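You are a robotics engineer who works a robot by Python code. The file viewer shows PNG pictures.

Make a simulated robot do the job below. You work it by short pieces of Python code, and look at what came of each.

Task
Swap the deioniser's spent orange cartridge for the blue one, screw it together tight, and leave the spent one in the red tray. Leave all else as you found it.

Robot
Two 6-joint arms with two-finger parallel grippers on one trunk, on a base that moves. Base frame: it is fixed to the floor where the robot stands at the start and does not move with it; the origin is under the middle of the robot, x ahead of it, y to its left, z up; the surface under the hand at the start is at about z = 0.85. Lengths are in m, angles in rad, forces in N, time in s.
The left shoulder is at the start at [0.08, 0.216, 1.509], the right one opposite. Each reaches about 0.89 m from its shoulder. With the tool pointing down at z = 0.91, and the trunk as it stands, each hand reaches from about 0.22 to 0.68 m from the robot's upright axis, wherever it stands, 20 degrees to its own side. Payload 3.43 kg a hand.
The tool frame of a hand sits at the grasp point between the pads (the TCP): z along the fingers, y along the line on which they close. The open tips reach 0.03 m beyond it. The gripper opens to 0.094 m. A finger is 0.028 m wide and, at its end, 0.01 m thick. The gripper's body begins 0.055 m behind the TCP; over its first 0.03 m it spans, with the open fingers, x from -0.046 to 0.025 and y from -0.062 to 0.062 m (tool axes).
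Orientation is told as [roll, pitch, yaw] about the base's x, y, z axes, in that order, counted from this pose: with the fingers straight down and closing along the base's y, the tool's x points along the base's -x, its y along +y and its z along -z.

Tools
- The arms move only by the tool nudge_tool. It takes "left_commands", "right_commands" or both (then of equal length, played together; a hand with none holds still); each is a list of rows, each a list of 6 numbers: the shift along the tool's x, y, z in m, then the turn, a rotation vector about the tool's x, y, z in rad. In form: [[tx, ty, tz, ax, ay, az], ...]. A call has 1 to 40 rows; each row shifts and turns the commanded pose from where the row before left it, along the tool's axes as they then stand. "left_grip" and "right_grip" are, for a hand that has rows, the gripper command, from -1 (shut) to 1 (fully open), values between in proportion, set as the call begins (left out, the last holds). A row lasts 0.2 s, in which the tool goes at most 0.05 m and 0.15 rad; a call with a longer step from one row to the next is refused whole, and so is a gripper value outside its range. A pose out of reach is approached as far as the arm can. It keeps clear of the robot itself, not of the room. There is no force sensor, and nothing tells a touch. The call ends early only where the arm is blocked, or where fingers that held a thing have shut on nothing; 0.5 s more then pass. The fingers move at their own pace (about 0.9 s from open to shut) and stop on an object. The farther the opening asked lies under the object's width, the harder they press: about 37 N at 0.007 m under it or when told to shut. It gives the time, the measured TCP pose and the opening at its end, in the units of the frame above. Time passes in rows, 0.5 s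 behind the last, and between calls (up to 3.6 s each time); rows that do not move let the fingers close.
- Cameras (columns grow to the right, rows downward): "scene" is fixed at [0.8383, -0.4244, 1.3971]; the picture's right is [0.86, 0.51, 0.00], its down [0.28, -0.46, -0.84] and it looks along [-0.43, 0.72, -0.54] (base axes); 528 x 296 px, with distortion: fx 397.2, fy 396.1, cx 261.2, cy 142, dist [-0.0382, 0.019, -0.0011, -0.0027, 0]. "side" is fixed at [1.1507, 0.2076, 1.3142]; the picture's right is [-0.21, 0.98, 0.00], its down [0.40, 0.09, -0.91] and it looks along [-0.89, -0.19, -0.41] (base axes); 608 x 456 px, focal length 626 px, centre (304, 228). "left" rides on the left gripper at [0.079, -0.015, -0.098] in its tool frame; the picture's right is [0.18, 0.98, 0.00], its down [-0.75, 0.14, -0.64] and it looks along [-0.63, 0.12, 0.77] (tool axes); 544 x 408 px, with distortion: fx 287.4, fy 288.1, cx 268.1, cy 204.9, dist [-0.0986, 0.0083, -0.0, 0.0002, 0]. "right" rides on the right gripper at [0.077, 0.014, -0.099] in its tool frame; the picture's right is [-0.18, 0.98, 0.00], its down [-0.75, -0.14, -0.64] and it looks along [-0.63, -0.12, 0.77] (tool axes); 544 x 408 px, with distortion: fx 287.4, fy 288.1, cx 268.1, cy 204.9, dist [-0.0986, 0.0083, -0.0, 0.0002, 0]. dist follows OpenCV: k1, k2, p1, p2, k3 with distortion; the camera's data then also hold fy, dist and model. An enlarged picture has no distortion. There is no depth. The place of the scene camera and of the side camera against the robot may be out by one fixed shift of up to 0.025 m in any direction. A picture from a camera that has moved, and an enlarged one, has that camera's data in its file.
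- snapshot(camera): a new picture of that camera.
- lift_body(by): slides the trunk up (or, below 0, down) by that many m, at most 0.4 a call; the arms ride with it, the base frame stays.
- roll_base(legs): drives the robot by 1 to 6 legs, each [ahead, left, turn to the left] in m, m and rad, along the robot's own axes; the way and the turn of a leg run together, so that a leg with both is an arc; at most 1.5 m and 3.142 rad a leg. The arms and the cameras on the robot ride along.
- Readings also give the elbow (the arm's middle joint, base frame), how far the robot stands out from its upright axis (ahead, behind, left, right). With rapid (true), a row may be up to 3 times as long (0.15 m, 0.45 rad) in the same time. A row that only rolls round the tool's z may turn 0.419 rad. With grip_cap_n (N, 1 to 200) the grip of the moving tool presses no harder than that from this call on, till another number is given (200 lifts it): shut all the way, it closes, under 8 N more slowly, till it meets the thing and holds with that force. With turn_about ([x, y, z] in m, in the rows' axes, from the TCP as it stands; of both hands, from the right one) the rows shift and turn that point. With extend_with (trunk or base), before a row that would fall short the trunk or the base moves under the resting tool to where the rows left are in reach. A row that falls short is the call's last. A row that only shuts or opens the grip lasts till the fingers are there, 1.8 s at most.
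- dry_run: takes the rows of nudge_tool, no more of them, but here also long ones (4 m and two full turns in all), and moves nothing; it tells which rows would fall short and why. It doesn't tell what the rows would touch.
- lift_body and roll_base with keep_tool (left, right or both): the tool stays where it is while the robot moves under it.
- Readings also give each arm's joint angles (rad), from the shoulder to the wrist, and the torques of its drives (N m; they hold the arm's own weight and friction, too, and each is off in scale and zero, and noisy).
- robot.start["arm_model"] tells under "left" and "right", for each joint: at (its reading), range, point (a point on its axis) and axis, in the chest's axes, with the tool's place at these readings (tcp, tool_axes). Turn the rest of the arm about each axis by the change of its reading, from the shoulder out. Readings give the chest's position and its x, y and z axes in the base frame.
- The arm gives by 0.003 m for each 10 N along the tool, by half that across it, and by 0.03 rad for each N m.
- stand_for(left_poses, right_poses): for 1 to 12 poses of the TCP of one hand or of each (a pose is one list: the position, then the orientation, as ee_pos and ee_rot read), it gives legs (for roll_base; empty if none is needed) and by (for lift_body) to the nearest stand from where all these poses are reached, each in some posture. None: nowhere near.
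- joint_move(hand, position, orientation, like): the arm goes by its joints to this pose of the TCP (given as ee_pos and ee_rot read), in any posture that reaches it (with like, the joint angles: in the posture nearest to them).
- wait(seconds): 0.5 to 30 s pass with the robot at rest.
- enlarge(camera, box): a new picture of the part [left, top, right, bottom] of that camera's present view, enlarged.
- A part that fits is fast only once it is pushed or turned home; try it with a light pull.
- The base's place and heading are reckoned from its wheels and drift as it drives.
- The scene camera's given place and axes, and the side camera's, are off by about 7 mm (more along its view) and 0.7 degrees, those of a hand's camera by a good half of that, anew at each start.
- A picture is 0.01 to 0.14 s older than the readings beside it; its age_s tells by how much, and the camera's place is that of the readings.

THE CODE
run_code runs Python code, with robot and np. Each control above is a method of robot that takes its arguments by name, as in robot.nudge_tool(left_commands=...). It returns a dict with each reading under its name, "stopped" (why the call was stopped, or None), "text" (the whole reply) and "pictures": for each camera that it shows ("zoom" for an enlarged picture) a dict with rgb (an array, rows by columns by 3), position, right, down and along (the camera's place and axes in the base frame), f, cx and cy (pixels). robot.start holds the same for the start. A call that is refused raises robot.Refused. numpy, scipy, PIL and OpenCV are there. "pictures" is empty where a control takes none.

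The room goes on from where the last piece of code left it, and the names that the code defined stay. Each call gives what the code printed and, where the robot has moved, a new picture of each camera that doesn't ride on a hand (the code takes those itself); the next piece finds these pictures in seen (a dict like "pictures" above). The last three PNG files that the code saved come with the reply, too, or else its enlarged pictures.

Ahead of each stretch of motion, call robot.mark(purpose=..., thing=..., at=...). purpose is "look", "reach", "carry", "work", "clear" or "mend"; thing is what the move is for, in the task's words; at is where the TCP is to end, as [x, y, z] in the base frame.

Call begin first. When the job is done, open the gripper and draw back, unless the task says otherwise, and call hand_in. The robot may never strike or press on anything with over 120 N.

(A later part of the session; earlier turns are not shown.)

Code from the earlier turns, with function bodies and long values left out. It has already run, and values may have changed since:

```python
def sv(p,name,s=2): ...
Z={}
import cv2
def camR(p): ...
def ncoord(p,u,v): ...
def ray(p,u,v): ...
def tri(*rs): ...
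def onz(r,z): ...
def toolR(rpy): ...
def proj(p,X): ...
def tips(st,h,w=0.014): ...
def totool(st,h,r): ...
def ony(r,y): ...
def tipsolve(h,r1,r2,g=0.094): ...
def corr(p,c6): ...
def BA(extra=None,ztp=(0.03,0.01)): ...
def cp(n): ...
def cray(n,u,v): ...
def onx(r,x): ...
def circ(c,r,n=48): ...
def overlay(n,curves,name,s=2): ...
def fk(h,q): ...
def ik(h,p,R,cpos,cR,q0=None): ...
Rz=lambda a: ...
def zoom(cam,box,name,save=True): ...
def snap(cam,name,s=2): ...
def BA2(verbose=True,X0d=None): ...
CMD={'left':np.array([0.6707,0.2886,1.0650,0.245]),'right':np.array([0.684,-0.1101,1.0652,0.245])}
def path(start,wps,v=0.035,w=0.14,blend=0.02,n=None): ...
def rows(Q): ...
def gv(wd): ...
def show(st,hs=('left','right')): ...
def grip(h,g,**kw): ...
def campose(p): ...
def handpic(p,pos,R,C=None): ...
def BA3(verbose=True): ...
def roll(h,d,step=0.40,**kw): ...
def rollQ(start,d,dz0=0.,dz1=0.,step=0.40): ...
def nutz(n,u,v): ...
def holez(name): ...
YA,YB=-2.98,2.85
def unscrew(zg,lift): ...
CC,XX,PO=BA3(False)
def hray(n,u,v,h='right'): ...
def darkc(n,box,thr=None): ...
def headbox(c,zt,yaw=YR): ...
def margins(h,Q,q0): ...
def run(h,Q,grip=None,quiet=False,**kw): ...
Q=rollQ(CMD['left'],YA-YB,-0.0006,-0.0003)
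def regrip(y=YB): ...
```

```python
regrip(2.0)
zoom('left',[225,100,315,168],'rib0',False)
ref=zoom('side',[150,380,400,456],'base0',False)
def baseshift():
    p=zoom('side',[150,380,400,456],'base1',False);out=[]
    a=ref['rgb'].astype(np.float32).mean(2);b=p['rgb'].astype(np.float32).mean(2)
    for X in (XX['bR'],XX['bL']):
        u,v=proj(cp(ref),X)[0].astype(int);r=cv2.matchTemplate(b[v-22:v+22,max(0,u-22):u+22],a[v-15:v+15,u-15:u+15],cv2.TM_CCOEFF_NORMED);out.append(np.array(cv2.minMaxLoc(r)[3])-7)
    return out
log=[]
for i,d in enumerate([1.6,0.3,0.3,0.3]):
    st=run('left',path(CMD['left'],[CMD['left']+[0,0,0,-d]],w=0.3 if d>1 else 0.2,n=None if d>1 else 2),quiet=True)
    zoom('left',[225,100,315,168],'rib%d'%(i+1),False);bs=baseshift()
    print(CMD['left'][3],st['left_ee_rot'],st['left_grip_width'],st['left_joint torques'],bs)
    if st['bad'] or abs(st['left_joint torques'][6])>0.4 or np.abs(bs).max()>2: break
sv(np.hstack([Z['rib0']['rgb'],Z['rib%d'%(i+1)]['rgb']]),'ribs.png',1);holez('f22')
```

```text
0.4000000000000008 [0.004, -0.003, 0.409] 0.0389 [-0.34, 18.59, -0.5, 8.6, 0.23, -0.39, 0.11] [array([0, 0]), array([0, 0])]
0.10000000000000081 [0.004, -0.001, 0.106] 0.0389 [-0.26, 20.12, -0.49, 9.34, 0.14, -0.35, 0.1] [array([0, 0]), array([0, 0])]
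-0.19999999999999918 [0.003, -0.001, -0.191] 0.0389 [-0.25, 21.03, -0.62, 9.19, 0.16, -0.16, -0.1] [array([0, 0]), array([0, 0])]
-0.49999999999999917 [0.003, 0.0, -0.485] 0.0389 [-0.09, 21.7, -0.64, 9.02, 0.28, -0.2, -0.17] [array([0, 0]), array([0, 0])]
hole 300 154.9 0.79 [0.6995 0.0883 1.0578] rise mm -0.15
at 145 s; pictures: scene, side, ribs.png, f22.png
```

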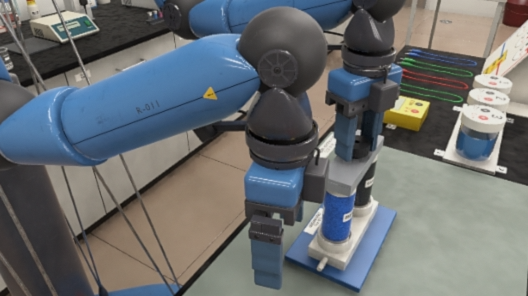

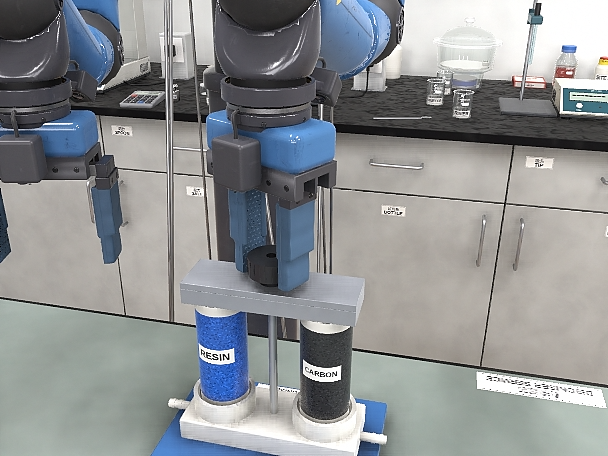

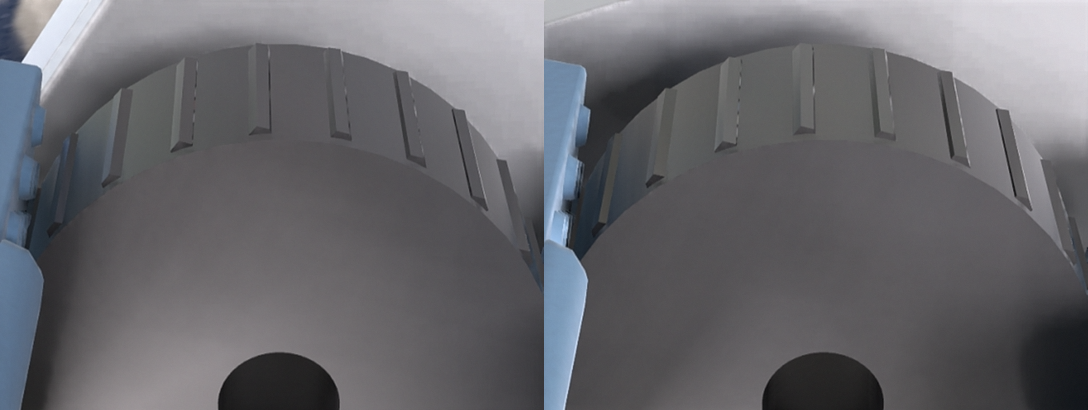

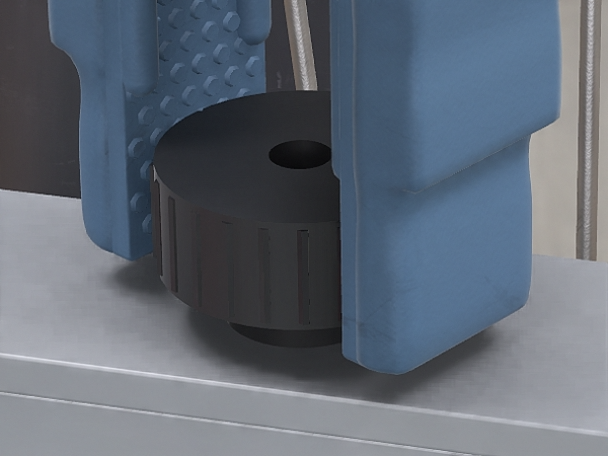

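```python
def ribshift(n):
    a=Z['rib0']['rgb'].astype(np.float32).mean(2);b=Z[n]['rgb'].astype(np.float32).mean(2)
    f=lambda g:np.abs(cv2.Sobel(cv2.GaussianBlur(g,(0,0),1.5),cv2.CV_32F,1,0))
    r=cv2.matchTemplate(f(b)[55:135,125:395],f(a)[65:125,165:355],cv2.TM_CCOEFF_NORMED);return cv2.minMaxLoc(r)[3][0]-40
for i in range(4):
    st=run('left',path(CMD['left'],[CMD['left']+[0,0,-0.0003 if i<2 else 0,-0.2]],n=2),quiet=True)
    zoom('left',[225,100,315,168],'ribn',False);bs=baseshift();rs=ribshift('ribn')
    print(round(CMD['left'][3],3),st['left_ee_rot'],st['left_grip_width'],st['left_joint torques'],bs,rs)
    if st['bad'] or abs(st['left_joint torques'][6])>0.5 or np.abs(bs).max()>2 or abs(rs)>10: break
sv(np.hstack([Z['rib0']['rgb'],Z['ribn']['rgb']]),'ribs.png',1);zoom('side',[150,230,400,456],'a23')
```

```text
-0.7 [0.002, 0.001, -0.683] 0.0389 [-0.06, 21.56, -0.32, 9.18, 0.4, -0.27, -0.29] [array([0, 0]), array([0, 0])] 0
-0.9 [0.002, -0.003, -0.877] 0.0389 [-0.03, 19.06, -0.71, 9.03, -0.36, -0.17, -0.47] [array([0, 0]), array([0, 0])] -1
-1.1 [0.0, 0.0, -1.084] 0.0386 [-1.28, 19.18, -0.58, 8.62, 0.36, 0.11, -0.43] [array([0, 0]), array([0, 0])] -34
at 148 s; pictures: scene, side, ribs.png, a23.png
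```

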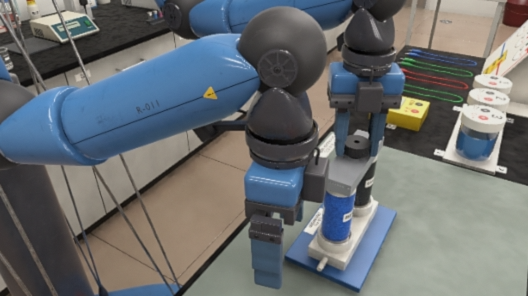

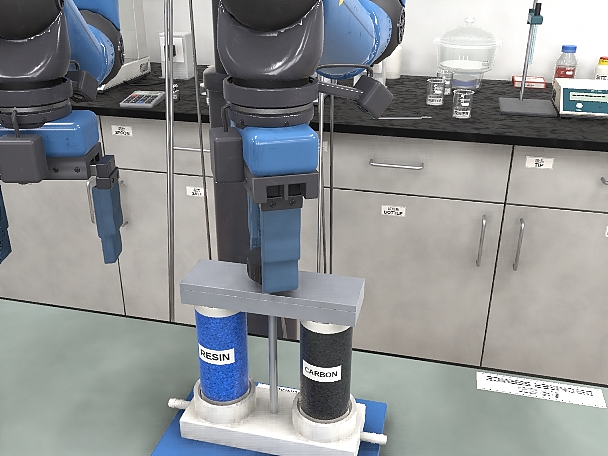

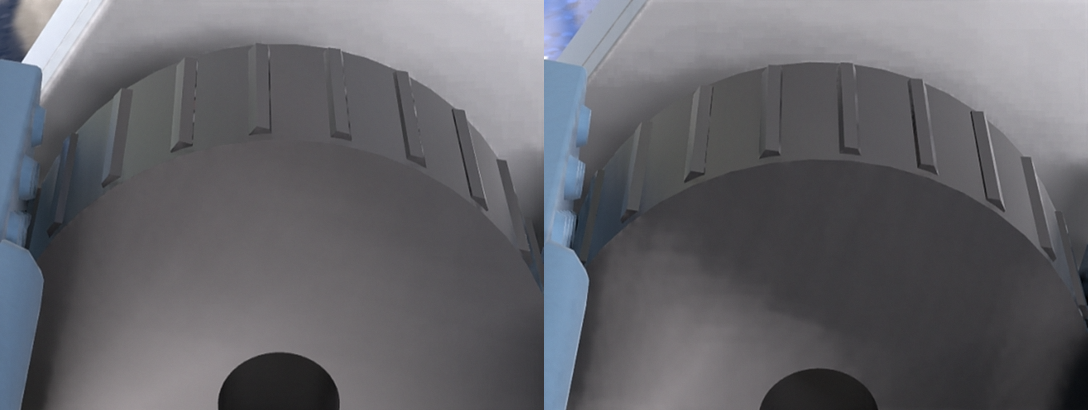

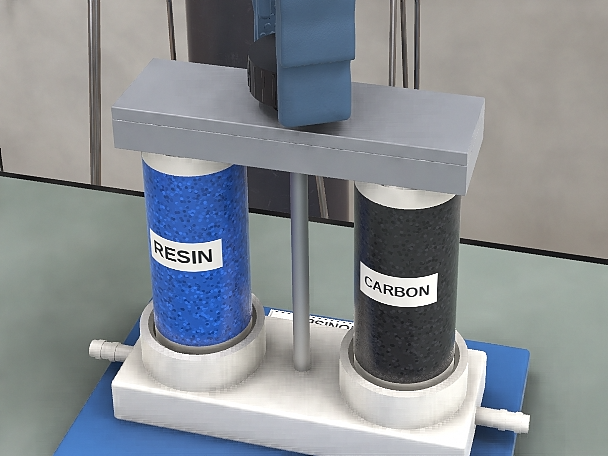

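```python
robot.mark(purpose="clear",thing="deioniser's thumb nut",at=[0.675,0.27,1.095])
grip('left',gv(0.060),quiet=True)
c=CMD['left']
Q=path(c,[[c[0],c[1],1.106,c[3]],[0.675,0.27,1.095,-0.2]],v=0.03,w=0.145,blend=0.012)
m=margins('left',Q,st['left_joint angles']);print(m);assert min(m)>0
st=run('left',Q,grip=1.0)
holez('f24');zoom('side',[150,230,400,456],'a24',False)
sv(np.vstack([np.hstack([Z['a']['rgb'],Z['a24']['rgb']]),np.hstack([Z['f']['rgb'],Z['f24']['rgb']])]),'cmp.png',1)
zoom('right',[65,150,285,315],'tray24')
```

```text
[0.118, 0.078, 0.017, 0.011, 0.009, 0.01, 0.015, 0.022, 0.03, 0.035]
t 151.3 stopped None chest [0.1555, -0.1028, 1.5084]
left [0.6731, 0.2711, 1.0951] [0.0, 0.006, -0.192] w 0.0933 cmd [ 0.675  0.27   1.095 -0.2  ] 
  q [0.038, 0.508, 0.0, 1.464, -0.002, -1.976, -0.476] tau [0.11, 17.13, -0.29, 7.42, 0.01, -0.02, 0.04]
hole 300 155.1 0.96 [0.6995 0.0883 1.0577] rise mm -0.18
at 151 s; pictures: scene, side, f24.png, cmp.png, tray24.png
```

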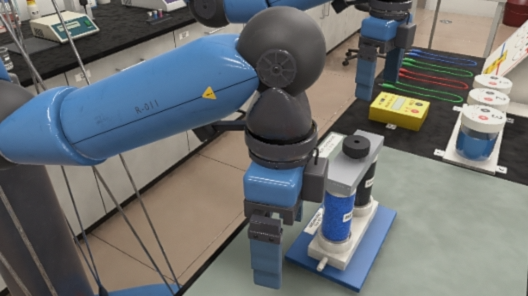

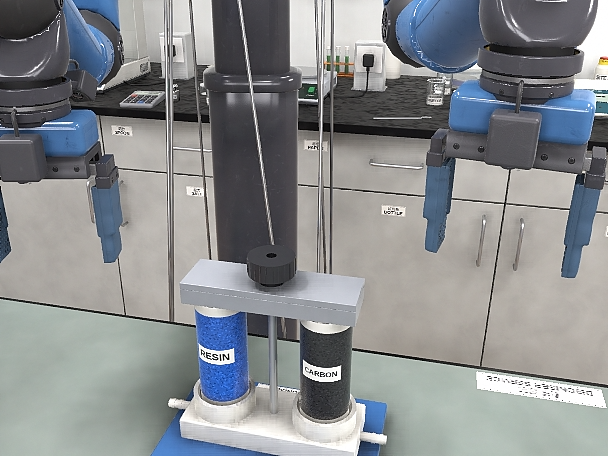

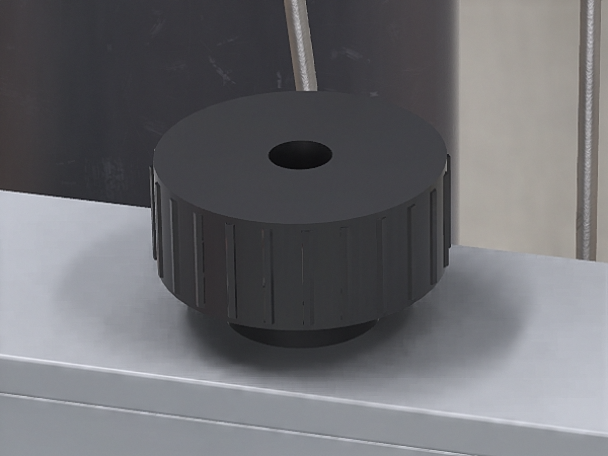

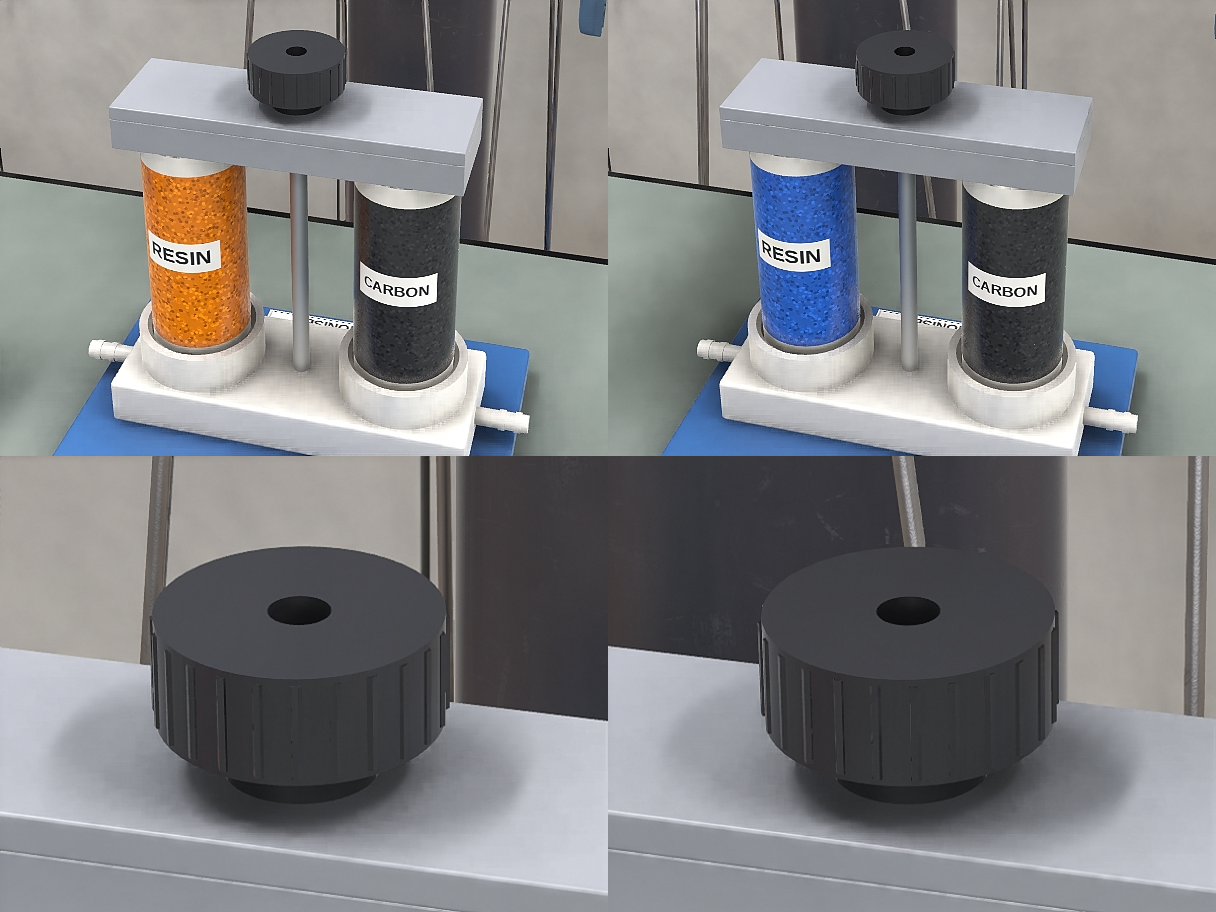

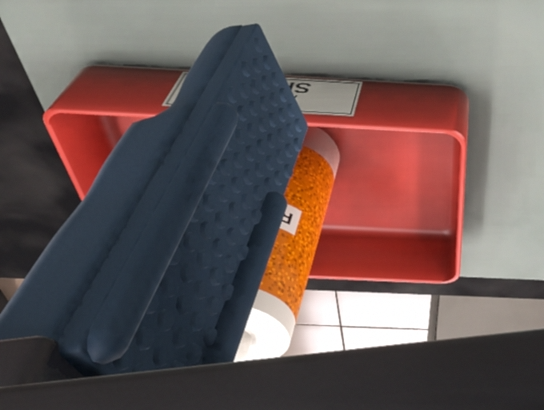

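Request:
hand_in()

```text
Handed in.
```

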